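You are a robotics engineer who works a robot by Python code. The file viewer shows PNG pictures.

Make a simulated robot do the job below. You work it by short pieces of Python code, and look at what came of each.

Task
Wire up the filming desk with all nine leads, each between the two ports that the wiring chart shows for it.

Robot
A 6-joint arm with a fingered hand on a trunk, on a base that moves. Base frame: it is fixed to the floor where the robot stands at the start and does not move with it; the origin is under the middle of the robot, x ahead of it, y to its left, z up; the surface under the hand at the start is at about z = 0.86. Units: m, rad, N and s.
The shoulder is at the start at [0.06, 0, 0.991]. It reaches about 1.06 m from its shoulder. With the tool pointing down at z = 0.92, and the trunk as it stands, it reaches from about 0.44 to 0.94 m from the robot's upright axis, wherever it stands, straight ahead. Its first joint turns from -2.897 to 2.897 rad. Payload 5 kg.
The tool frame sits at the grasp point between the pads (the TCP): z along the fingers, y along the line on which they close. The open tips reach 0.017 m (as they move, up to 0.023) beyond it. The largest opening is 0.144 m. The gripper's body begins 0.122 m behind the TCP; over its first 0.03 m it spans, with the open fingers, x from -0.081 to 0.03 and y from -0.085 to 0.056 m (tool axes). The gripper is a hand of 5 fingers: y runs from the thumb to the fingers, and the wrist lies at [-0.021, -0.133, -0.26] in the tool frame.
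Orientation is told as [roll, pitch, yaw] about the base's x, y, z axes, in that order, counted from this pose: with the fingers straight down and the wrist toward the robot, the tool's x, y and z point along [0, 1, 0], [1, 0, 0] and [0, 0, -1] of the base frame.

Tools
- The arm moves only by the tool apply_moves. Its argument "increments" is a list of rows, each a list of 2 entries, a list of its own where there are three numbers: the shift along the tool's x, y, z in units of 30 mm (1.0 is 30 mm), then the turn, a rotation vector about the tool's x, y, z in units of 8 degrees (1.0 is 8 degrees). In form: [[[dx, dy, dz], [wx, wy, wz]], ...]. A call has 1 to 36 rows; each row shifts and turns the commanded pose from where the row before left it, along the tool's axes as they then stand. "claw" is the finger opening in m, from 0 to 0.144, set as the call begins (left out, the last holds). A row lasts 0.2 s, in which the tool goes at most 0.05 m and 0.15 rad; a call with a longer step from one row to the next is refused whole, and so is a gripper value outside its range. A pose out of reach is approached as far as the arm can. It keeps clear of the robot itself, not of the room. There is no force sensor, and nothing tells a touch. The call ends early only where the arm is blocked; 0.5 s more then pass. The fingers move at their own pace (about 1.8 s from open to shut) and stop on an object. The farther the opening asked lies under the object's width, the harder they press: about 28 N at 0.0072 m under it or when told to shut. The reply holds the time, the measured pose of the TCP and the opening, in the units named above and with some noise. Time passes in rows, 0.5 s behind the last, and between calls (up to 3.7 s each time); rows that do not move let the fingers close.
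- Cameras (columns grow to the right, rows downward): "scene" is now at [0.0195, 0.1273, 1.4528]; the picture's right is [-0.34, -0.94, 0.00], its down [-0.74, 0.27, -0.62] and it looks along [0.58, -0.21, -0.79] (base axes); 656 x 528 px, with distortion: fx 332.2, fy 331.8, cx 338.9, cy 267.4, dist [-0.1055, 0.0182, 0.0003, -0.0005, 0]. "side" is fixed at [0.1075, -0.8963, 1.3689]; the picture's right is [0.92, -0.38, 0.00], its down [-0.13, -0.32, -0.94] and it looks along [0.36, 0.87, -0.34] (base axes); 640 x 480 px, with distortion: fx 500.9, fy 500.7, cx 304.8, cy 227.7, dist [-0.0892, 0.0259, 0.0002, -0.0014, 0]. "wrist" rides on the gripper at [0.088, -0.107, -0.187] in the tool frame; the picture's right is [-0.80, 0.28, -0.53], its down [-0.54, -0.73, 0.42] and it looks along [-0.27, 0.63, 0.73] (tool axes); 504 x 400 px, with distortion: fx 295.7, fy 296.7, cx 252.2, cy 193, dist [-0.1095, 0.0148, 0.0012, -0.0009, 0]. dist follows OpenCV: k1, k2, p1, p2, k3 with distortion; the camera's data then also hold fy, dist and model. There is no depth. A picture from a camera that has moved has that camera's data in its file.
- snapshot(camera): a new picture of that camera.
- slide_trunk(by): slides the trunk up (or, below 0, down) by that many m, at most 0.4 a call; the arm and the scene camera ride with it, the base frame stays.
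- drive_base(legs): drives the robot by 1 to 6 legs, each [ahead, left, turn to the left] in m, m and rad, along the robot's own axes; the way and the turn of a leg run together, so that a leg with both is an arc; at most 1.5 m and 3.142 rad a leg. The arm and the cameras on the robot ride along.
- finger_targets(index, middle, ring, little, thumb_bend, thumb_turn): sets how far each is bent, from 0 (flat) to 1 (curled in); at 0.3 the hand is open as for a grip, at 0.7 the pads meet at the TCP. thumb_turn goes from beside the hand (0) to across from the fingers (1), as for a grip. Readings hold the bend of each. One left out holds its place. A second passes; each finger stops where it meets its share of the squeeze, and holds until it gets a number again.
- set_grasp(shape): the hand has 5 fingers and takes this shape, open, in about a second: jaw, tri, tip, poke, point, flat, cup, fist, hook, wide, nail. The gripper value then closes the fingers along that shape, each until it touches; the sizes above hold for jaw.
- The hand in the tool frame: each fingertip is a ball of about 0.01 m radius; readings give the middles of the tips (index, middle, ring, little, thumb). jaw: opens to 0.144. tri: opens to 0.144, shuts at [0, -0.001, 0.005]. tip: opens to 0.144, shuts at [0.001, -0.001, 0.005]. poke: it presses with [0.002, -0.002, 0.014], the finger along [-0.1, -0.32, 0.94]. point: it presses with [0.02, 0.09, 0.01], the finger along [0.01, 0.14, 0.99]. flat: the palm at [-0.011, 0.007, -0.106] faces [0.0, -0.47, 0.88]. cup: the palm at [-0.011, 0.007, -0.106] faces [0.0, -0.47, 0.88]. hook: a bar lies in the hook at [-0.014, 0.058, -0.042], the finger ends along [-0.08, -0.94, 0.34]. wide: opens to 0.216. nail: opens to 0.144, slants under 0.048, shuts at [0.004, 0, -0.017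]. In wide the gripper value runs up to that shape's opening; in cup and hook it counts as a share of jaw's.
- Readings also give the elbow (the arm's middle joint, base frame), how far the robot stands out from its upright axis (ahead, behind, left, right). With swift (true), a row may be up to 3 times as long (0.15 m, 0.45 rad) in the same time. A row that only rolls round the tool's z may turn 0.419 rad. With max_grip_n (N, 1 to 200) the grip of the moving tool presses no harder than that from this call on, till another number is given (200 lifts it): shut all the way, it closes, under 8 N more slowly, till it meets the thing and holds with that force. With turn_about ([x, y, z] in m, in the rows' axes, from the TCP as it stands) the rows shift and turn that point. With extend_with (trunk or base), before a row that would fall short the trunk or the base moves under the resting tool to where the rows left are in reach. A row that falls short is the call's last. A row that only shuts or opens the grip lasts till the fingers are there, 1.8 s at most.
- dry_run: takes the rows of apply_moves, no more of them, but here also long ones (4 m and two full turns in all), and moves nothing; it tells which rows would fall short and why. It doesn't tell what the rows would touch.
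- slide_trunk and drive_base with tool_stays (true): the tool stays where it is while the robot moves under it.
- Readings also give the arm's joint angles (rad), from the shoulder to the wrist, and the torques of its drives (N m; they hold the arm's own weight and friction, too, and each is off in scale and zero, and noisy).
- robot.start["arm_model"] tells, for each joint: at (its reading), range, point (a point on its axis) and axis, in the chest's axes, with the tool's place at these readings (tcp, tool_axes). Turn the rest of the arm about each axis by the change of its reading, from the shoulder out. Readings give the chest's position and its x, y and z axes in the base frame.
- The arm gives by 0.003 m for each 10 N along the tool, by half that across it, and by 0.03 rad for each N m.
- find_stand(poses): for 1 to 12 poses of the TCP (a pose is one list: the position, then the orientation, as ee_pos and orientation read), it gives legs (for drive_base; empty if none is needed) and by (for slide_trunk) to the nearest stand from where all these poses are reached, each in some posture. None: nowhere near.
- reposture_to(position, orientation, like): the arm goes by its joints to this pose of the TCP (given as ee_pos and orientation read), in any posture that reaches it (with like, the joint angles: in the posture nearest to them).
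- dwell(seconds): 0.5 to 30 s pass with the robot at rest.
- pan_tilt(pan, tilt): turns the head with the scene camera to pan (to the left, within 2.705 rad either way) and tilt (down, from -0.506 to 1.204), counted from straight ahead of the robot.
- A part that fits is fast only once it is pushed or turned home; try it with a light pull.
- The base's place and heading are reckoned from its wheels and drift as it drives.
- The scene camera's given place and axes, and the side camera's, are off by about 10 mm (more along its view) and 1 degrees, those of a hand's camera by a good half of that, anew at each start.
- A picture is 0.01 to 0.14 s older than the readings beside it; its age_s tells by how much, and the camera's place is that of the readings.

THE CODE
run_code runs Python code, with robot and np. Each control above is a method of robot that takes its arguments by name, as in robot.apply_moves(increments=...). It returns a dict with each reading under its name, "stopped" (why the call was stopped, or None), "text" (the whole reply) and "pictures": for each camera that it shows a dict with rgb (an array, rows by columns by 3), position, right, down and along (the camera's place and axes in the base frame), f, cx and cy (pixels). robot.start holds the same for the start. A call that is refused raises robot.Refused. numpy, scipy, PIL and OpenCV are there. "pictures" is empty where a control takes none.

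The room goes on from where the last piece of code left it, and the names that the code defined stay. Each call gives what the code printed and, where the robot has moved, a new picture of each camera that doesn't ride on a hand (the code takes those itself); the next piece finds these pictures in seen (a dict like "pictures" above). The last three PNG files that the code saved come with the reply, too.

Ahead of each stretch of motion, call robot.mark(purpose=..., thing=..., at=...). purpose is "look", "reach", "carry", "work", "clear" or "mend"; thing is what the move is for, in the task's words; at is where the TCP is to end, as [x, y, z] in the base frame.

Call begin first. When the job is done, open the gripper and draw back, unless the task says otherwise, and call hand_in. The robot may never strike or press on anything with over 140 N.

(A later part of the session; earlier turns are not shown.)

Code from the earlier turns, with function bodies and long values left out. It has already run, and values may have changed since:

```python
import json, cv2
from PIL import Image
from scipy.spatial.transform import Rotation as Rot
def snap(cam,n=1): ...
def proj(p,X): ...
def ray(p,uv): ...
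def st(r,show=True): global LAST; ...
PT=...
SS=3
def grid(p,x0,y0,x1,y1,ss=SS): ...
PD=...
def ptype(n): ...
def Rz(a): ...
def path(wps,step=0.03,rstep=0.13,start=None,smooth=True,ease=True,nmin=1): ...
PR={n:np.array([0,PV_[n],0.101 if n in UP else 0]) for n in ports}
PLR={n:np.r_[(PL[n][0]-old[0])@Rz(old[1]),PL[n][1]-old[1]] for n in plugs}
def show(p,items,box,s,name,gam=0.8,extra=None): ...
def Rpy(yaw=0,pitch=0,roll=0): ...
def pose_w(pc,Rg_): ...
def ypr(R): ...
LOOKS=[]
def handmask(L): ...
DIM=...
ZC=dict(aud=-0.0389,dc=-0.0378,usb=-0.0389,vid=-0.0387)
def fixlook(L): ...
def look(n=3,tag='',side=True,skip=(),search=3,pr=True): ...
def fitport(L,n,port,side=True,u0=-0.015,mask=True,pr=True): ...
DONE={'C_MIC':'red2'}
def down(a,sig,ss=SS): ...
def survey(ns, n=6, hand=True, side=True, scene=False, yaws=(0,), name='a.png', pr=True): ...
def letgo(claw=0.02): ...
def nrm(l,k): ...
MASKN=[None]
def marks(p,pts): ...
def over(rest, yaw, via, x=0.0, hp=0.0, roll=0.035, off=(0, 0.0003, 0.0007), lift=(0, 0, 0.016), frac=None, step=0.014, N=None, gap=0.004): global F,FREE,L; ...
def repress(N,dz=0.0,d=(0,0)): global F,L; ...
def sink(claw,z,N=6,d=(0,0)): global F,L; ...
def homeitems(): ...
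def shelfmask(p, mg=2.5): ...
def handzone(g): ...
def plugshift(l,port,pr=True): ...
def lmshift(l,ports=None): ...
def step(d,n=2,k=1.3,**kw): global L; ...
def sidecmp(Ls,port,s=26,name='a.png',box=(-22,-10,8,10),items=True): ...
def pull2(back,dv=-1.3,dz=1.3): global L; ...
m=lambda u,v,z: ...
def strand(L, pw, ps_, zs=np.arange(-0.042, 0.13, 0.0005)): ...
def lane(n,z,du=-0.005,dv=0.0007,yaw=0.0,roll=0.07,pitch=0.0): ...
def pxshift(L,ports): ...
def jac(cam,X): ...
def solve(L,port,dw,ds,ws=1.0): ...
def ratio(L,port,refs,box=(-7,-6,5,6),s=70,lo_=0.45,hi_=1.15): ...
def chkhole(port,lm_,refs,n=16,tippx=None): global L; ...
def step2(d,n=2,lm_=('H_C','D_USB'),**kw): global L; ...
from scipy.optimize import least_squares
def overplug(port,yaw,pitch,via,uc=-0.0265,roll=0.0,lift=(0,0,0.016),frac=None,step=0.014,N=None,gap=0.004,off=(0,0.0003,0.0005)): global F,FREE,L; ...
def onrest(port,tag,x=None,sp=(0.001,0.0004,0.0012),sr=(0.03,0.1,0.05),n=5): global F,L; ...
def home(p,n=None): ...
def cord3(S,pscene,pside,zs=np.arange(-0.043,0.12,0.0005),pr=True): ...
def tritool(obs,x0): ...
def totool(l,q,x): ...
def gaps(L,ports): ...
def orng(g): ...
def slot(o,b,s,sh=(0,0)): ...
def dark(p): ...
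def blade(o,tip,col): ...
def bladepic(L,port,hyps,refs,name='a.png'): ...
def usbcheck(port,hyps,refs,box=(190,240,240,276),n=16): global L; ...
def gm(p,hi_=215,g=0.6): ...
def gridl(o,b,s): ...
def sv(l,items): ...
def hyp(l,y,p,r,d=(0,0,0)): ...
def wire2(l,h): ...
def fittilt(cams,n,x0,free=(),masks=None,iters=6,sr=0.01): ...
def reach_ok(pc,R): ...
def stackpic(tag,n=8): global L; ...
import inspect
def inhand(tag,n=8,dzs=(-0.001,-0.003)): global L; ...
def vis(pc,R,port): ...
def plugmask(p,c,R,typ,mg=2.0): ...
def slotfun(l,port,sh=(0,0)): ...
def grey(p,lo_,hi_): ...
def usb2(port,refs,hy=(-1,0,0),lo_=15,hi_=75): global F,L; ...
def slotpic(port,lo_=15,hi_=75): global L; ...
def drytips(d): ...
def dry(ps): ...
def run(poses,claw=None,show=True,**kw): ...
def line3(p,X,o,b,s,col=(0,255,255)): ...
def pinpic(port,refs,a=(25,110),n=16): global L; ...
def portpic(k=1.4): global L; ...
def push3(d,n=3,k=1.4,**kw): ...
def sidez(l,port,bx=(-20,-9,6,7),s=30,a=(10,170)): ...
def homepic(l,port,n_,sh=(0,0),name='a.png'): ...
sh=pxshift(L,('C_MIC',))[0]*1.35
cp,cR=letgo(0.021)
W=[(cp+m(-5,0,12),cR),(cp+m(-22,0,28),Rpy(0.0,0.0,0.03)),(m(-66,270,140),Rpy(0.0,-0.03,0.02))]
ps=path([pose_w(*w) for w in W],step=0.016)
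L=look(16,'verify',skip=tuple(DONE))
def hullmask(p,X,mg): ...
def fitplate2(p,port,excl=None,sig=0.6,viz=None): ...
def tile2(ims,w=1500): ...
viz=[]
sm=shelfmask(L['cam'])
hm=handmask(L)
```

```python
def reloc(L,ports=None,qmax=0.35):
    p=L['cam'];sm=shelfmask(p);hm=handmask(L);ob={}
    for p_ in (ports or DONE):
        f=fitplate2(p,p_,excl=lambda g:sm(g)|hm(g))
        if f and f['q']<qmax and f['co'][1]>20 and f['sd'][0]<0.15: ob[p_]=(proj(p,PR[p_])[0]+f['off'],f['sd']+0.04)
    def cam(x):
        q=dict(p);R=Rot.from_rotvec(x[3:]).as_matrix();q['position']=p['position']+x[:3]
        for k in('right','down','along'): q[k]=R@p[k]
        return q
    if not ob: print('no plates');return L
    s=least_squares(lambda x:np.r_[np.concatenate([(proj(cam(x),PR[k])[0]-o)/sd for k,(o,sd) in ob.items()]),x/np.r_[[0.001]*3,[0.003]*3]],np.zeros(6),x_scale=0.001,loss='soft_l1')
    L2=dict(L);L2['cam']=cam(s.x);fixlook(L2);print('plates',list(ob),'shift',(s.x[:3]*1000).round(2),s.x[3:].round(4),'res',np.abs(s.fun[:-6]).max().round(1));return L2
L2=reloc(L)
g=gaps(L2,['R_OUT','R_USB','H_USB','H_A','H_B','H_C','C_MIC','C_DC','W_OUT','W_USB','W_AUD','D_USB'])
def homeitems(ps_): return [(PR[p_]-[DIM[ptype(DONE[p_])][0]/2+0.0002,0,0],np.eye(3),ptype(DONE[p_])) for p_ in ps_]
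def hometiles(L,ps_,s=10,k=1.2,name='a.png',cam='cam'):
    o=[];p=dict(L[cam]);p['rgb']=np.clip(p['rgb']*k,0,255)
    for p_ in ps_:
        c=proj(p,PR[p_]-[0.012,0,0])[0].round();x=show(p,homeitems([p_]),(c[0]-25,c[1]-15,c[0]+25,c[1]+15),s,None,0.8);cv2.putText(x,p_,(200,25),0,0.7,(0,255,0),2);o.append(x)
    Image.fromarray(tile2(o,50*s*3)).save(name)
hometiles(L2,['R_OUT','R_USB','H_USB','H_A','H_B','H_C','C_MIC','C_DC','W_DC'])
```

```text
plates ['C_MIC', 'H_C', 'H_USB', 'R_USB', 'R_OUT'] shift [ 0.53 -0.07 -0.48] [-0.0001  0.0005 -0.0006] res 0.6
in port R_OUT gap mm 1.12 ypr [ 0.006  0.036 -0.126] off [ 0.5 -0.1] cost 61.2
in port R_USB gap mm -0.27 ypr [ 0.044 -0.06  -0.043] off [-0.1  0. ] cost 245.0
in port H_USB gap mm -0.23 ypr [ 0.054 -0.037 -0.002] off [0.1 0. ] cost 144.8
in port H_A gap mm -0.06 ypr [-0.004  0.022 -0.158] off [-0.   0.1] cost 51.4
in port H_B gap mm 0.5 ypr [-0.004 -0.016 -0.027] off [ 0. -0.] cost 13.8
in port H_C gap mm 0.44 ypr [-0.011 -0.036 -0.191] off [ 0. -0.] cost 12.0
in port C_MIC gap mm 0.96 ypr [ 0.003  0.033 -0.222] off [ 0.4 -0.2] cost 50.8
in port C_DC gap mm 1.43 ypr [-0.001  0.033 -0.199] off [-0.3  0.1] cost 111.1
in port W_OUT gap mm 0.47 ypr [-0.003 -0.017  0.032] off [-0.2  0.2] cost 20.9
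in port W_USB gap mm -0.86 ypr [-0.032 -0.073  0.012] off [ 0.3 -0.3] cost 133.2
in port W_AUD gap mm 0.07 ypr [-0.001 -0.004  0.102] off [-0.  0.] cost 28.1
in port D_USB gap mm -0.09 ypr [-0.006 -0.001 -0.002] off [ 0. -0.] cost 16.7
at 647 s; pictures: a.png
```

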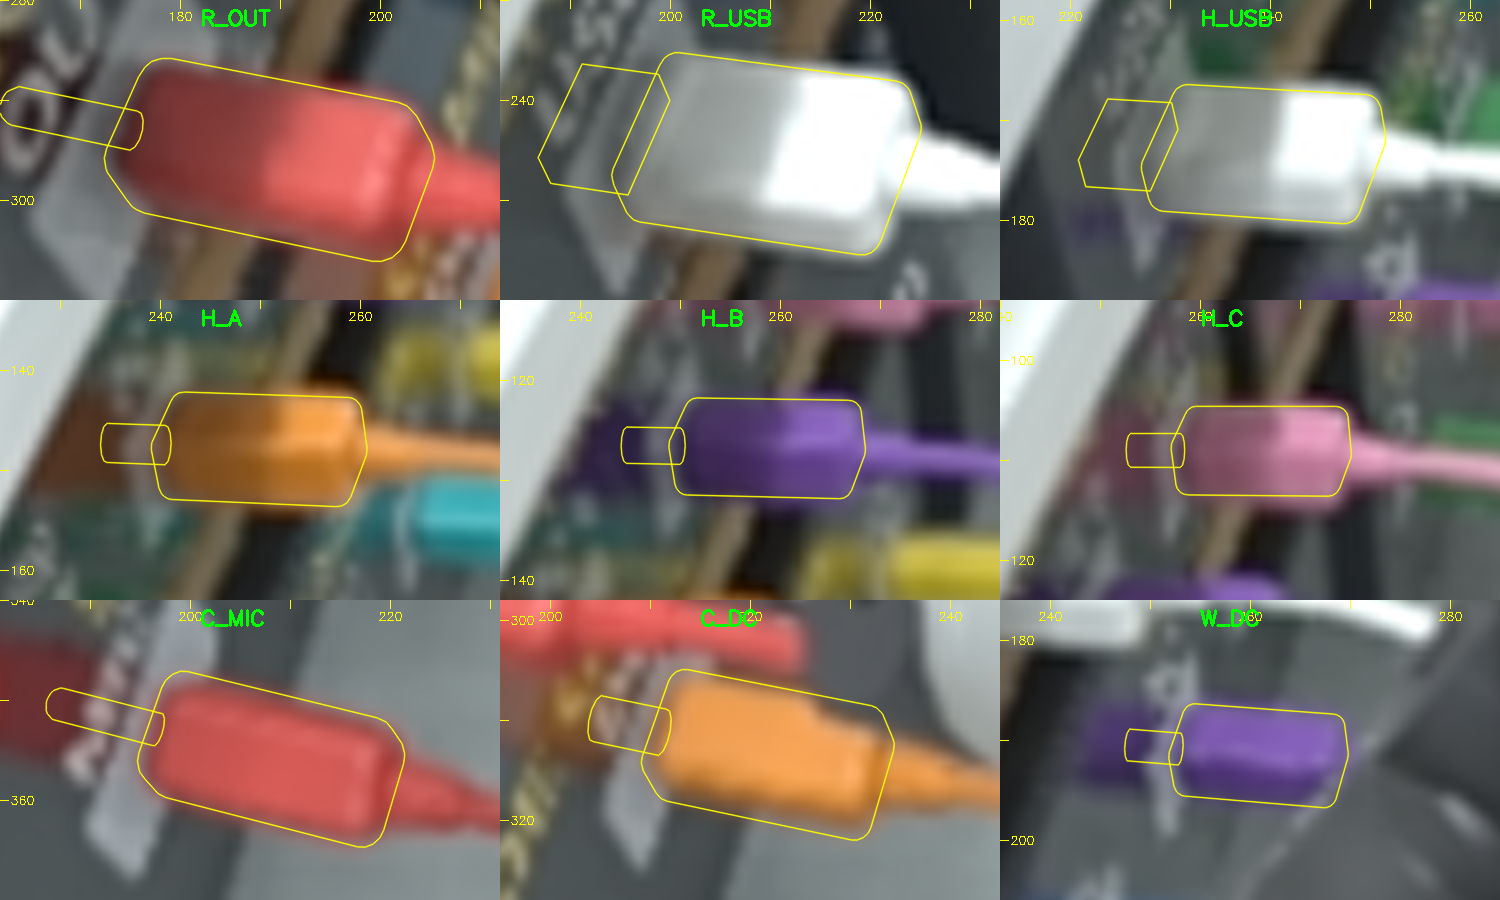

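```python
import io,contextlib,time
def visible(l,p_,mg=3):
    p=l['cam'];dm=DIM[ptype(DONE[p_])];X=PR[p_]+np.array([[u_,s_*0.014,t_*0.008] for u_ in(-0.03,0) for s_ in(-1,1) for t_ in(-1,1)]);q=proj(p,X)
    if ((X-p['position'])@p['along']).min()<0.05 or q.min()<4 or q[:,0].max()>499 or q[:,1].max()>395: return False
    q=proj(p,PR[p_]+np.array([[u_,s_*dm[1]/2,t_*dm[2]/2] for u_ in(-0.03,-0.015,0) for s_ in(-1,1) for t_ in(-1,1)]))
    return not(handzone(q).any() or shelfmask(p)(q).any())
def gapq(l,p_):
    p=l['cam'];sm=shelfmask(p);f=fitplate2(p,p_,excl=lambda g:sm(g)|handzone(g))
    if not f or f['q']>0.4: return None
    l2=dict(l);q=dict(p);q['cx']=p['cx']+f['off'][0];q['cy']=p['cy']+f['off'][1];l2['cam']=q
    with contextlib.redirect_stdout(io.StringIO()):
        MASKN[0]=DONE[p_];r=fitport(l2,DONE[p_],p_,u0=-0.014,side=False,mask=False);MASKN[0]=None
    d=p['position']-PR[p_]
    return round(r['gap']*1000,2),f['off'].round(1).tolist(),round(f['q'],2),(d*1000).round(0).tolist()
t0=time.time()
for p_,i0 in(('C_MIC',20),('C_DC',45)):
    idx=[i for i,l in enumerate(LOOKS) if i>=i0 and visible(l,p_)];keep=[]
    for i in idx:
        if not keep or np.linalg.norm(LOOKS[i]['pc']-LOOKS[keep[-1]]['pc'])>0.012: keep.append(i)
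    print(p_,len(idx),len(keep))
    for i in keep[-26:]:
        try: print('  ',i,LOOKS[i]['tag'],LOOKS[i]['r']['t'],gapq(LOOKS[i],p_))
        except Exception as ex: print(i,'err',ex)
print(time.time()-t0)
```

```text
C_MIC 76 27
   32 or1 hover2 66.6 (np.float64(0.45), [-0.2, -0.0], np.float64(0.21), [-93.0, 51.0, 186.0])
   33 or1 open3 67.9 (np.float64(0.22), [-0.1, -0.0], np.float64(0.24), [-94.0, 51.0, 171.0])
   35 or1 pre 71.6 (np.float64(0.4), [-0.2, -0.1], np.float64(0.18), [-80.0, 61.0, 207.0])
   43 or1 push 77.4 (np.float64(0.46), [-0.4, -0.5], np.float64(0.19), [-67.0, 61.0, 208.0])
   347 wh2 nail wide 529.1 (np.float64(0.2), [-0.4, 0.0], np.float64(0.19), [-74.0, 24.0, 236.0])
   349 wh down 530.5 (np.float64(-0.08), [-0.2, -0.1], np.float64(0.21), [-68.0, 22.0, 193.0])
   357 wh2 over wh1 543.7 (np.float64(-0.45), [-0.3, -1.0], np.float64(0.2), [-65.0, 65.0, 166.0])
   361 wh2 risen 548.9 (np.float64(0.57), [-0.2, -0.1], np.float64(0.19), [-110.0, 28.0, 227.0])
   363 wh2 lane 553.2 (np.float64(0.34), [-0.3, 0.1], np.float64(0.2), [-162.0, 69.0, 186.0])
   364 wh2 tip open 554.3 (np.float64(0.41), [-0.5, -0.2], np.float64(0.23), [-165.0, 62.0, 168.0])
   389 wh1 hover 575.2 (np.float64(0.7), [-0.2, 0.0], np.float64(0.17), [-186.0, 39.0, 214.0])
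   390 wh1 open 576.7 (np.float64(0.52), [-0.6, 0.4], np.float64(0.2), [-161.0, 45.0, 173.0])
   393 wh1 drawn 579.8 (np.float64(0.67), [-0.1, -0.4], np.float64(0.19), [-201.0, 30.0, 178.0])
   395 wh1 over red1 584.1 (np.float64(0.54), [-0.1, 0.0], np.float64(0.14), [-121.0, 157.0, 184.0])
   396 wh1 on red1 585.4 (np.float64(0.55), [-0.2, 0.4], np.float64(0.15), [-98.0, 168.0, 179.0])
   401 wh1 moved 590.3 (np.float64(0.53), [-0.3, -0.1], np.float64(0.15), [-202.0, 124.0, 172.0])
   403 wh1 open 592.3 (np.float64(0.11), [-0.2, -0.2], np.float64(0.16), [-218.0, 120.0, 154.0])
   407 wh1 lifted 597.5 (np.float64(0.82), [-0.2, -0.3], np.float64(0.18), [-211.0, 62.0, 193.0])
   409 wh1 over red1 600.9 (np.float64(0.57), [-0.2, -0.2], np.float64(0.15), [-103.0, 169.0, 176.0])
   430 red1 open 622.3 (np.float64(0.59), [-0.4, 0.3], np.float64(0.15), [-88.0, 163.0, 170.0])
   433 red1 over cord 626.1 (np.float64(0.79), [-0.7, -0.4], np.float64(0.18), [-212.0, 103.0, 186.0])
   435 survey 627.5 (np.float64(0.64), [2.4, -1.1], np.float64(0.2), [-186.0, 72.0, 191.0])
   436 red1 on cord 629.1 (np.float64(0.48), [-0.6, -0.6], np.float64(0.2), [-186.0, 73.0, 173.0])
   440 red1 pre 636.5 (np.float64(0.94), [0.7, 0.1], np.float64(0.15), [-101.0, 86.0, 304.0])
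   444 red1 push 639.8 (np.float64(0.7), [-1.2, -0.7], np.float64(0.19), [-79.0, 90.0, 303.0])
   451 verify 647.3 (np.float64(0.99), [0.1, 0.1], np.float64(0.16), [-131.0, 76.0, 339.0])
C_DC 76 30
   349 wh down 530.5 (np.float64(-0.0), [-0.0, -0.1], np.float64(0.14), [-68.0, 72.0, 193.0])
   350 wh slide 532.4 (np.float64(-0.18), [-2.0, -1.7], np.float64(0.18), [-66.0, 37.0, 182.0])
   353 wh slide 537.9 (np.float64(-0.18), [-0.1, -0.5], np.float64(0.2), [-68.0, 30.0, 174.0])
   354 wh2 nail hover 539.5 (np.float64(-0.05), [-0.3, -3.6], np.float64(0.2), [-56.0, 47.0, 168.0])
   356 wh2 nail shut 541.3 (np.float64(0.06), [0.9, -0.4], np.float64(0.23), [-54.0, 48.0, 153.0])
   357 wh2 over wh1 543.7 (np.float64(0.07), [-0.4, -0.7], np.float64(0.18), [-65.0, 115.0, 166.0])
   361 wh2 risen 548.9 (np.float64(0.57), [-0.1, -0.2], np.float64(0.17), [-110.0, 78.0, 227.0])
   363 wh2 lane 553.2 (np.float64(0.77), [-0.3, 0.1], np.float64(0.16), [-162.0, 119.0, 186.0])
   364 wh2 tip open 554.3 (np.float64(0.89), [-0.5, -0.2], np.float64(0.17), [-165.0, 112.0, 168.0])
   389 wh1 hover 575.2 (np.float64(0.49), [-0.1, -0.1], np.float64(0.15), [-186.0, 89.0, 214.0])
   390 wh1 open 576.7 (np.float64(0.74), [-0.3, 0.4], np.float64(0.17), [-161.0, 95.0, 173.0])
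   393 wh1 drawn 579.8 (np.float64(0.78), [-0.2, -0.4], np.float64(0.17), [-201.0, 80.0, 178.0])
   395 wh1 over red1 584.1 (np.float64(0.98), [-0.1, 0.0], np.float64(0.11), [-121.0, 207.0, 184.0])
   396 wh1 on red1 585.4 (np.float64(0.83), [-0.2, 0.2], np.float64(0.14), [-98.0, 218.0, 179.0])
   401 wh1 moved 590.3 (np.float64(1.0), [-0.2, -0.1], np.float64(0.15), [-202.0, 174.0, 172.0])
   403 wh1 open 592.3 (np.float64(1.09), [-0.2, -0.2], np.float64(0.17), [-218.0, 170.0, 154.0])
   409 wh1 over red1 600.9 (np.float64(0.83), [-0.3, -0.3], np.float64(0.16), [-103.0, 219.0, 176.0])
   413 wh1 pre 609.6 (np.float64(0.8), [-0.4, 0.8], np.float64(0.16), [-106.0, 86.0, 299.0])
   421 wh1 push 613.7 (np.float64(0.74), [-0.2, 0.4], np.float64(0.14), [-93.0, 77.0, 302.0])
   428 red1 hover 619.2 (np.float64(0.78), [-0.3, -0.2], np.float64(0.22), [-101.0, 212.0, 232.0])
   429 red1 hover 620.8 (np.float64(0.72), [-0.1, 0.1], np.float64(0.21), [-88.0, 219.0, 183.0])
   430 red1 open 622.3 (np.float64(0.77), [-0.2, 0.0], np.float64(0.18), [-88.0, 213.0, 170.0])
   433 red1 over cord 626.1 (np.float64(1.0), [-0.5, -0.5], np.float64(0.13), [-212.0, 153.0, 186.0])
   435 survey 627.5 (np.float64(0.94), [2.1, -0.7], np.float64(0.15), [-186.0, 122.0, 191.0])
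   436 red1 on cord 629.1 (np.float64(0.93), [-0.4, -0.6], np.float64(0.15), [-186.0, 123.0, 173.0])
   451 verify 647.3 None
173.7156949043274
at 647 s; pictures: none, as the robot has not moved
```

```python
from scipy.ndimage import map_coordinates,gaussian_filter
def chrom(im,dirv): 
    x=im.astype(float);x=x-x.mean(2,keepdims=True);return x@dirv
def track(port,ref,ims,grow=1.0):
    p=ref;dm=DIM[ptype(DONE[port])];X=PR[port]+np.array([[u_,s_*dm[1]/2,t_*dm[2]/2] for u_ in(-0.030,-0.0005) for s_ in(-1,1) for t_ in(-1,1)]);q=proj(p,X)
    x0,y0=np.floor(q.min(0)-6).astype(int);x1,y1=np.ceil(q.max(0)+7).astype(int)
    G_=np.stack(np.meshgrid(np.arange(x0,x1),np.arange(y0,y1)),-1).astype(float);mk=hullmask(p,X,grow)(G_);core=hullmask(p,X,-1.2)(G_)
    r0=ref['rgb'][y0:y1,x0:x1].astype(float);cv=(r0-r0.mean(2,keepdims=True))[core].mean(0);white=DONE[port][:2]=='wh'
    fn=(lambda im:im.astype(float).mean(2)) if white else (lambda im:chrom(im,cv/np.linalg.norm(cv)))
    a=fn(r0);Ju=proj(p,PR[port]+[0.001,0,0])[0]-proj(p,PR[port])[0];Jz=proj(p,PR[port]+[0,0,0.001])[0]-proj(p,PR[port])[0]
    yy,xx=np.nonzero(mk);out=[]
    for im in ims:
        b=fn(im[y0:y1,x0:x1])
        def rs(x):
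            d=Ju*x[0]+Jz*x[1];v=map_coordinates(b,[yy+d[1],xx+d[0]],order=3,mode='nearest');M=np.c_[v,np.ones(len(v))];co=np.linalg.lstsq(M,a[mk],rcond=None)[0];return M@co-a[mk]
        s=least_squares(rs,[0.0,0.0],diff_step=None,max_nfev=12,x_scale=1);out.append((s.x[0],s.x[1],s.fun.std()/a[mk].std()))
    return np.array(out)
NOW=dict(L['side']);NOW['rgb']=snap('side',32)['rgb']
ii=[i for i,l in enumerate(LOOKS) if 'side' in l];ts=np.array([LOOKS[i]['r']['t'] for i in ii])
TR={p_:track(p_,NOW,[LOOKS[i]['side']['rgb'] for i in ii]) for p_ in DONE}
def plottracks(TR,ts,name='a.png',qmax=0.2):
    W_,H_=500,150;o=[]
    for p_,r in TR.items():
        im=np.full((H_,W_,3),255,np.uint8)
        for y in(-1,-0.5,0,0.5,1,1.5): cv2.line(im,(0,int(H_*0.6-y*55)),(W_,int(H_*0.6-y*55)),(200,200,200) if y else(120,120,120),1)
        for t in range(0,700,100): cv2.line(im,(int(t*0.72),0),(int(t*0.72),H_),(220,220,220),1)
        for t,(du,dz,q) in zip(ts,r):
            if q<qmax: cv2.circle(im,(int(t*0.72),int(np.clip(H_*0.6-du*55,0,H_-1))),2,(220,0,0) if q<qmax*0.5 else(0,120,255),-1)
        cv2.putText(im,p_,(4,16),0,0.6,(0,0,0),2);cv2.rectangle(im,(0,0),(W_-1,H_-1),(0,0,0),1);o.append(im)
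    Image.fromarray(tile2(o,1500)).save(name)
plottracks(TR,ts)
```

```text
at 647 s; pictures: a.png
```

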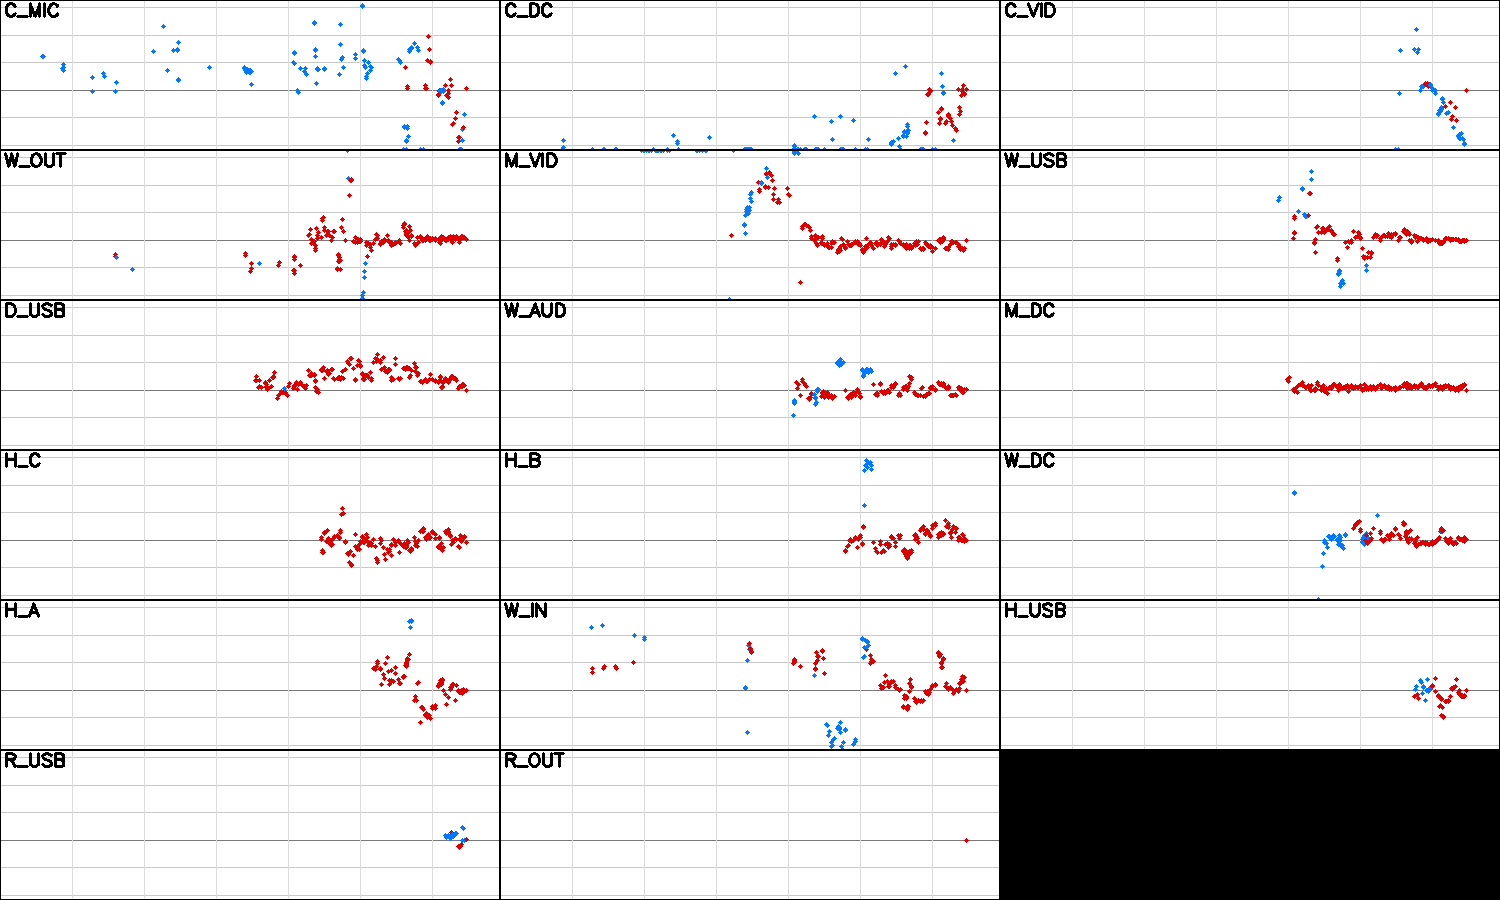

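```python
T_IN={'C_VID':115,'W_OUT':150,'M_VID':330,'W_USB':330,'D_USB':352,'W_AUD':382,'M_DC':399,'H_C':443,'H_B':478,'W_DC':491,'H_A':516,'W_IN':528,'H_USB':574,'R_USB':617}
for p_ in T_IN:
    k=[l['r']['t'] for l in LOOKS if l['tag']==DONE[p_]+' pull'];print(p_,k,end='; ')
    if k: T_IN[p_]=max(k)+0.5
t0=time.time();CAL={}
for p_ in('W_AUD','M_DC','W_DC','H_A','H_B','H_C','C_VID','W_IN'):
    idx=[i for i,l in enumerate(LOOKS) if l['r']['t']>T_IN[p_] and abs(l['cam']['position'][1]-PR[p_][1]-0.09)<0.15 and visible(l,p_)];keep=[]
    for i in idx:
        if all(np.linalg.norm(LOOKS[i]['cam']['position']-LOOKS[j]['cam']['position'])>0.03 for j in keep): keep.append(i)
    print('\n',p_,len(idx),len(keep))
    for i in (keep if len(keep)<8 else keep[:3]+keep[-4:]):
        try:
            r=gapq(LOOKS[i],p_);CAL[p_,i]=r
            if r: print('  ',i,LOOKS[i]['tag'],LOOKS[i]['r']['t'],'gap',r[0],r[3])
        except Exception as ex: print(i,'err',ex)
for i in[i for i,l in enumerate(LOOKS) if 45<=i<120 and visible(l,'C_DC')][:6]:
    r=gapq(LOOKS[i],'C_DC');print('C_DC',i,LOOKS[i]['tag'],LOOKS[i]['r']['t'],r)
print(time.time()-t0)
```

```text
C_VID [97.5]; W_OUT [156.7]; M_VID [193.6]; W_USB [286.6]; D_USB [349.7]; W_AUD [380.6]; M_DC [396.1]; H_C [442.0]; H_B [476.6]; W_DC [137.6, 487.9]; H_A [510.4, 515.4]; W_IN [123.2, 524.9]; H_USB [571.1]; R_USB [615.3]; 
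 W_AUD 10 4
   258 pi1 cord open 412.9 gap 0.97 [-169.0, 124.0, 173.0]
   260 pi1 drawn 416.7 gap 0.71 [-220.0, 113.0, 174.0]
   261 pi1 hover 420.2 gap 0.79 [-194.0, 128.0, 213.0]
   280 pu1 hover 446.2 gap 0.62 [-117.0, 235.0, 214.0]

 M_DC 3 2
   248 pi1 hover 399.3 gap 0.2 [-129.0, 189.0, 189.0]
   249 pi1 open 400.9 gap 0.22 [-103.0, 195.0, 171.0]

 W_DC 4 2
   317 or2 hover 491.5 gap 0.38 [-118.0, 212.0, 191.0]
   353 wh slide 537.9 gap 0.31 [-68.0, 240.0, 174.0]

 H_A 5 2
   342 after H_A 518.8 gap 0.42 [-114.0, 200.0, 160.0]
   343 at W_IN 521.7 gap 1.04 [-76.0, 159.0, 92.0]

 H_B 26 5
   309 after H_B 480.3 gap 0.04 [-117.0, 190.0, 167.0]
   311 over W_DC 482.6 gap 0.23 [-76.0, 166.0, 109.0]
   320 or2 over W_IN 496.4 gap -0.01 [-109.0, 209.0, 106.0]
   366 wh2 pre 560.3 gap -0.08 [-104.0, 220.0, 196.0]

 H_C 22 6
   280 pu1 hover 446.2 gap 0.61 [-117.0, 176.0, 113.0]
   282 pu1 open 448.1 gap 0.46 [-73.0, 197.0, 69.0]
   285 pu1 dragged 450.8 gap 0.04 [-143.0, 220.0, 71.0]
   287 pu1 up 453.6 gap 0.55 [-143.0, 215.0, 116.0]
   311 over W_DC 482.6 gap 0.25 [-76.0, 220.0, 109.0]
   325 or2 pre 503.8 gap 0.61 [-98.0, 214.0, 201.0]

 C_VID 43 14
   291 pu1 over or2 460.4 gap 0.04 [-136.0, 49.0, 186.0]
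   342 after H_A 518.8 gap 0.46 [-114.0, 57.0, 261.0]
   347 wh2 nail wide 529.1 gap 0.16 [-74.0, 124.0, 236.0]
   391 wh1 open 577.4 gap -0.13 [-152.0, 134.0, 178.0]
   393 wh1 drawn 579.8 gap -0.2 [-201.0, 130.0, 178.0]
   401 wh1 moved 590.3 gap 0.52 [-202.0, 224.0, 172.0]
   437 red1 sunk 630.4 gap 0.16 [-187.0, 173.0, 168.0]

 W_IN 12 5
   347 wh2 nail wide 529.1 gap 0.49 [-74.0, 234.0, 236.0]
   350 wh slide 532.4 gap 0.38 [-66.0, 197.0, 182.0]
   361 wh2 risen 548.9 gap 0.5 [-110.0, 238.0, 227.0]
C_DC 53 bl1 pre 92.3 (np.float64(0.05), [-0.2, -0.0], np.float64(0.2), [-87.0, 55.0, 208.0])
C_DC 54 bl1 feed 93.3 (np.float64(0.18), [-0.2, -0.3], np.float64(0.22), [-81.0, 55.0, 209.0])
C_DC 55 bl1 push 94.1 (np.float64(0.3), [-0.2, -0.1], np.float64(0.23), [-80.0, 55.0, 209.0])
C_DC 56 bl1 push 94.6 (np.float64(0.15), [-0.1, -0.3], np.float64(0.22), [-78.0, 55.0, 210.0])
C_DC 57 bl1 push 95.4 (np.float64(0.21), [-0.1, -0.5], np.float64(0.23), [-76.0, 56.0, 210.0])
C_DC 58 bl1 push 96.3 (np.float64(0.16), [-0.1, -0.1], np.float64(0.24), [-70.0, 56.0, 211.0])
96.77631044387817
at 647 s; pictures: none, as the robot has not moved
```

```python
idx=[i for i,l in enumerate(LOOKS) if 58<i<366 and visible(l,'C_DC')];print(idx)
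for i in idx:
    if i in(348,350,351,352,353,355,358): continue
    r=gapq(LOOKS[i],'C_DC')
    if r: print('C_DC',i,LOOKS[i]['tag'],LOOKS[i]['r']['t'],r[0],r[3])
def rect(l,p_,zt=0.0052,s=14):
    # picture resampled on the plane of the plug's top face, after centring on the port plate
    p=l['cam'];sm=shelfmask(p);f=fitplate2(p,p_,excl=lambda g:sm(g)|handzone(g));off=f['off'] if f else np.zeros(2)
    us=np.arange(-42,8,1/s);vs=np.arange(13,-13,-1/s);Ug,Vg=np.meshgrid(us,vs);X=PR[p_]+np.c_[Ug.ravel()/1000,Vg.ravel()/1000,np.full(Ug.size,zt)]
    q=(proj(p,X)+off).reshape(Ug.shape+(2,)).astype(np.float32);o=cv2.remap(p['rgb'].astype(np.float32),q[...,0],q[...,1],cv2.INTER_CUBIC)
    o=np.ascontiguousarray((255*np.clip(o/255*1.15,0,1)**0.85).astype(np.uint8))
    for u_ in(0,-27.7,-35.3): cv2.line(o,(int((u_+42)*s),0),(int((u_+42)*s),o.shape[0]),(0,255,0),1)
    cv2.putText(o,'%s %s %.0f %s'%(p_,l['tag'],l['r']['t'],((p['position']-PR[p_])*1000).round().astype(int).tolist()),(4,16),0,0.5,(255,255,0),1);return o
Image.fromarray(tile2([rect(LOOKS[i],'C_DC',s=10) for i in [53]+[k for k in idx if 280<k<345][:3]+[349,357,361,364,389,413,429,436]]+[rect(LOOKS[249],'M_DC',s=10),rect(LOOKS[317],'W_DC',s=10),rect(LOOKS[342],'H_A',s=10),rect(LOOKS[280],'H_C',s=10)],1500)).save('a.png')
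```

```text
[59, 60, 294, 295, 347, 348, 349, 350, 351, 352, 353, 354, 355, 356, 357, 358, 359, 360, 361, 362, 363, 364, 365]
C_DC 59 bl1 push 96.6 0.14 [-70.0, 56.0, 211.0]
C_DC 60 bl1 pull 97.5 0.06 [-73.0, 56.0, 211.0]
C_DC 294 pu1 turned 463.6 -0.4 [-155.0, -16.0, 176.0]
C_DC 295 pu1 sunk 464.5 -0.59 [-154.0, -15.0, 175.0]
C_DC 347 wh2 nail wide 529.1 0.36 [-74.0, 74.0, 236.0]
C_DC 349 wh down 530.5 -0.0 [-68.0, 72.0, 193.0]
C_DC 354 wh2 nail hover 539.5 -0.05 [-56.0, 47.0, 168.0]
C_DC 356 wh2 nail shut 541.3 0.06 [-54.0, 48.0, 153.0]
C_DC 357 wh2 over wh1 543.7 0.07 [-65.0, 115.0, 166.0]
C_DC 359 wh2 on wh1 544.4 0.22 [-67.0, 117.0, 164.0]
C_DC 360 wh2 let go 546.2 0.22 [-66.0, 115.0, 163.0]
C_DC 361 wh2 risen 548.9 0.57 [-110.0, 78.0, 227.0]
C_DC 362 wh2 tip wide 549.8 0.45 [-110.0, 78.0, 227.0]
C_DC 363 wh2 lane 553.2 0.77 [-162.0, 119.0, 186.0]
C_DC 364 wh2 tip open 554.3 0.89 [-165.0, 112.0, 168.0]
C_DC 365 wh2 tip shut 556.3 0.97 [-166.0, 111.0, 166.0]
at 647 s; pictures: a.png
```

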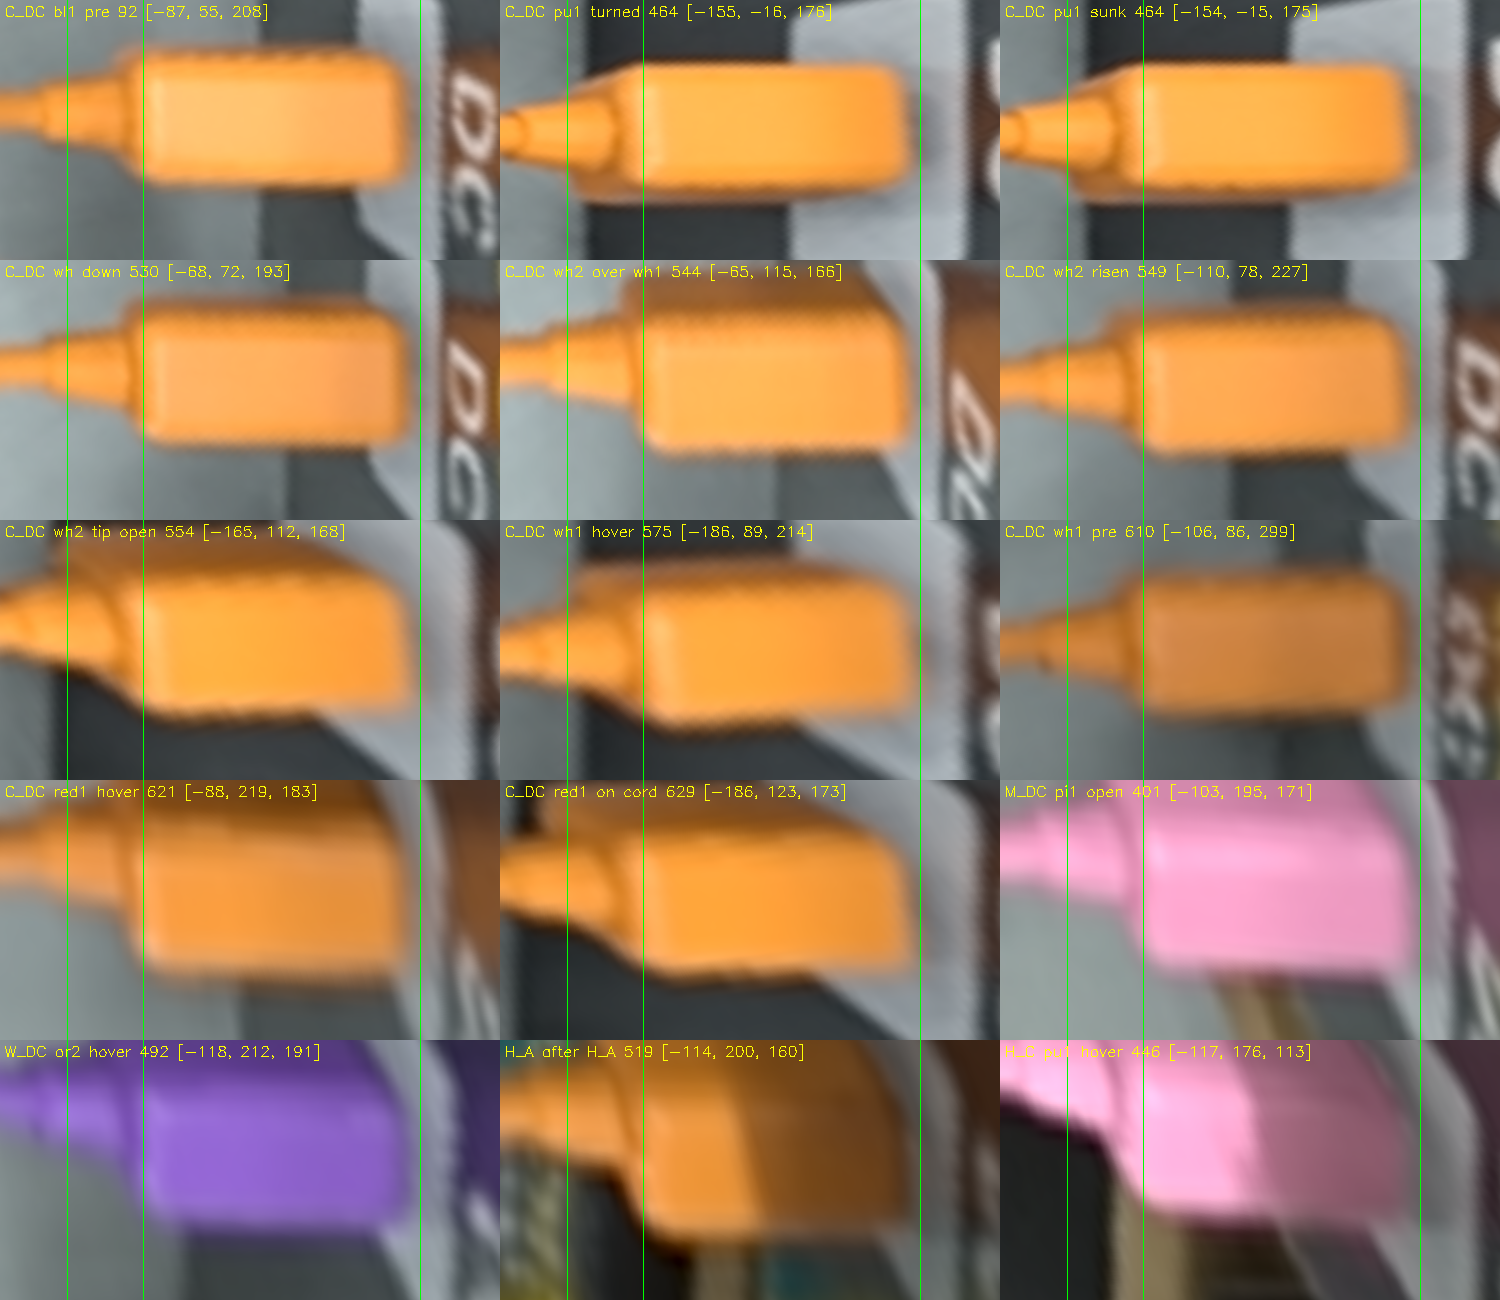

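```python
Image.fromarray(tile2([rect(LOOKS[i],'C_MIC',s=10) for i in(32,35,347,361,364,409,430,433,436,440,444,451)]+[rect(LOOKS[i],'W_AUD',s=10) for i in(258,261,280)]+[rect(LOOKS[451],'R_OUT',s=10),rect(LOOKS[451],'R_USB',zt=0.0043,s=10),rect(LOOKS[451],'H_USB',zt=0.0043,s=10)],1500)).save('a.png')
```

```text
at 647 s; pictures: a.png
```

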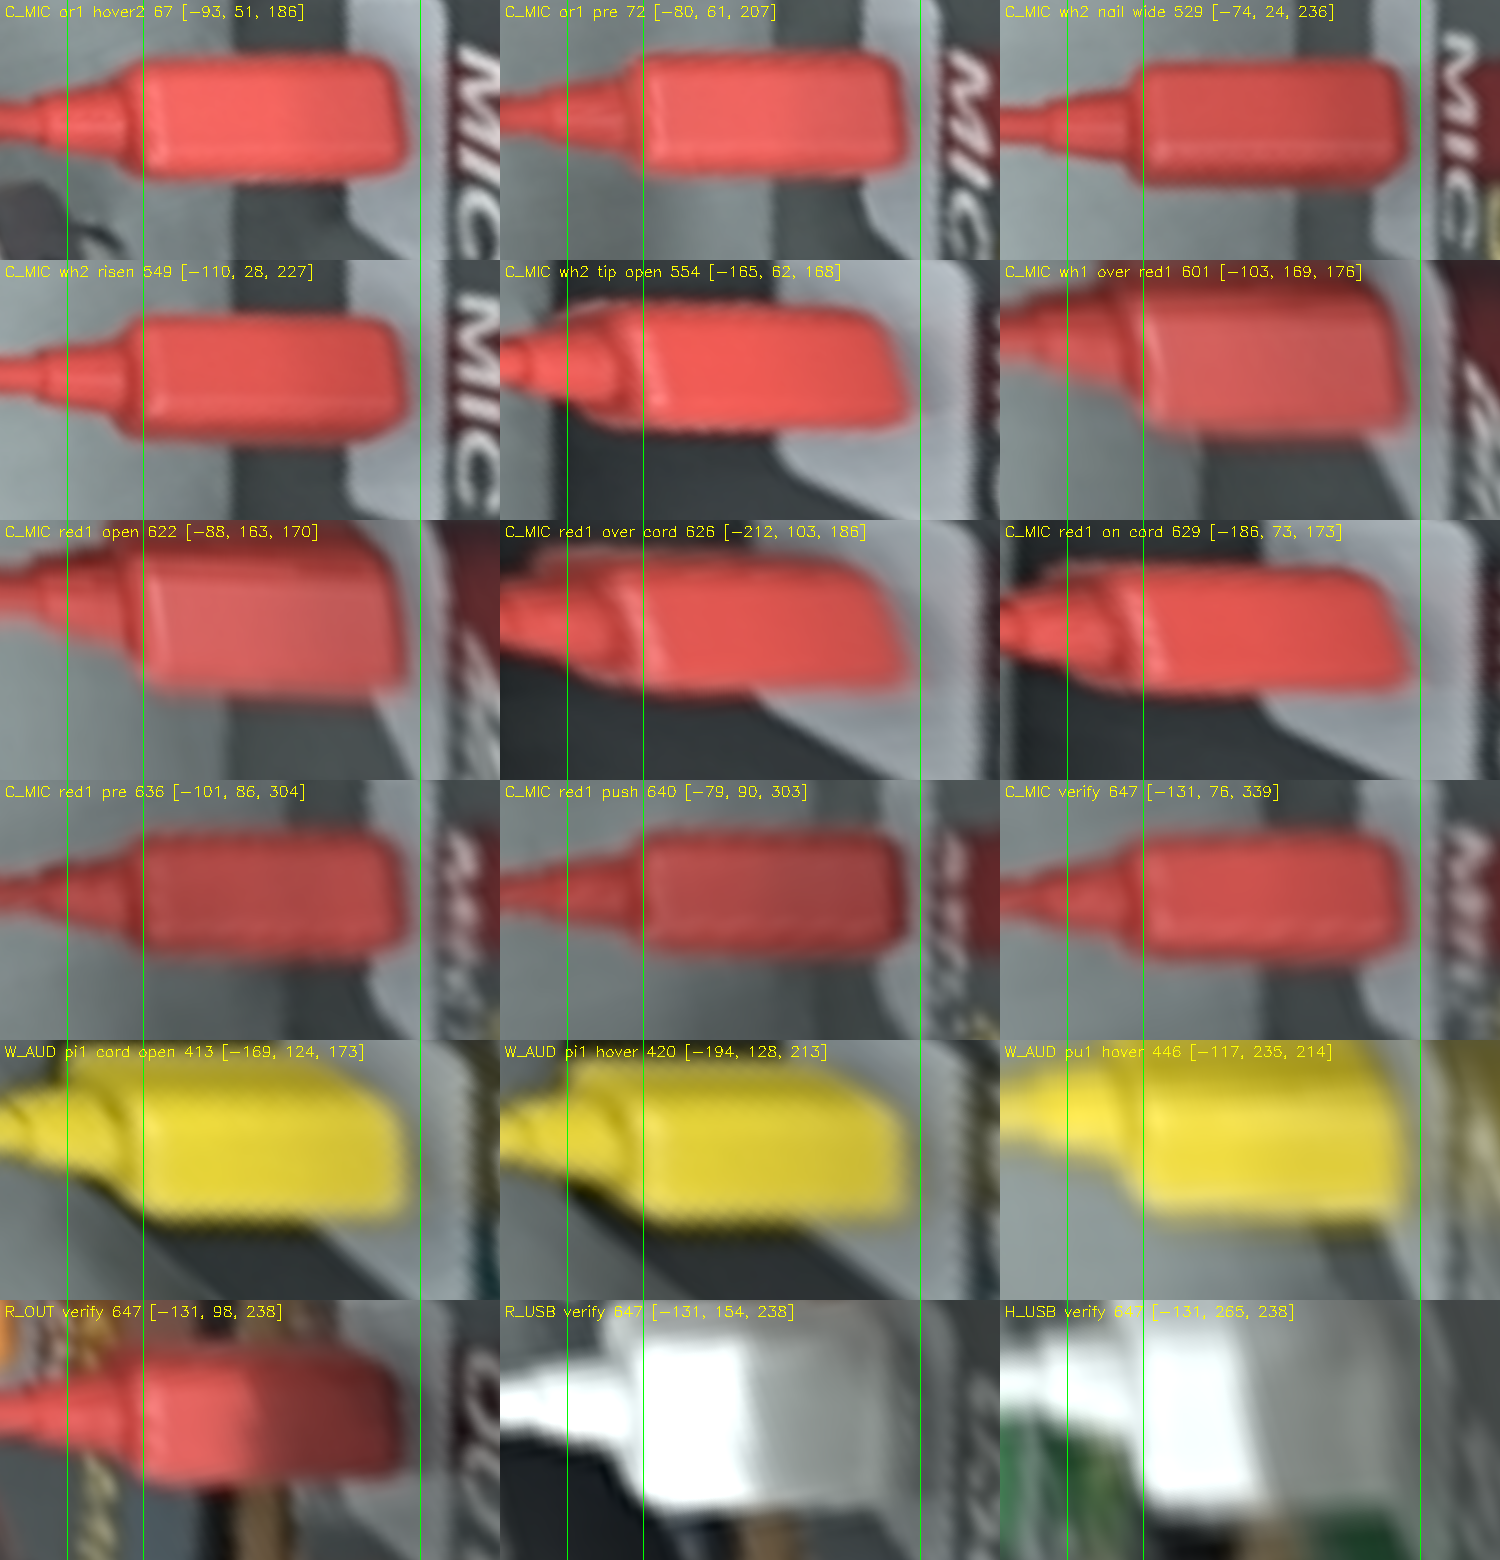

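```python
S=survey((),n=16,scene=True)
r_=fittilt([S['side'],S['scene']],'ye2',[-0.048,-0.345,-0.75,0.0])
PLR['ye2']=np.r_[r_[0][0][:2],ZC['aud'],ypr(r_[0][1])[0]]
it=[(PLR['ye2'][:3],Rz(PLR['ye2'][3]),'aud')]
def gridon(p,us,vs,z=-0.0417):
    def f(o,b,s):
        for u_ in us:
            for v_ in vs:
                q=(proj(p,np.array([u_/1000,v_/1000,z]))[0]-b[:2])*s
                if 0<q[0]<o.shape[1] and 0<q[1]<o.shape[0]:
                    cv2.drawMarker(o,tuple(q.round().astype(int)),(255,255,255),0,6,1);cv2.putText(o,'%d,%d'%(u_,v_),tuple((q+[3,-3]).astype(int)),0,0.35,(255,255,255),1)
    return f
show(S['side'],it,(290,225,530,410),7,'a.png',0.8,gridon(S['side'],range(-300,1,50),range(-400,-49,50)))
show(S['scene'],it,(360,205,540,365),9,'b.png',0.8,gridon(S['scene'],range(-300,1,50),range(-400,-49,50)))
```

```text
[ -52.1 -344. ] [-0.684  0.02   0.001] [] sd [0.018 0.013 0.01 ] cost/n 0.84
at 647 s; pictures: a.png, b.png
```

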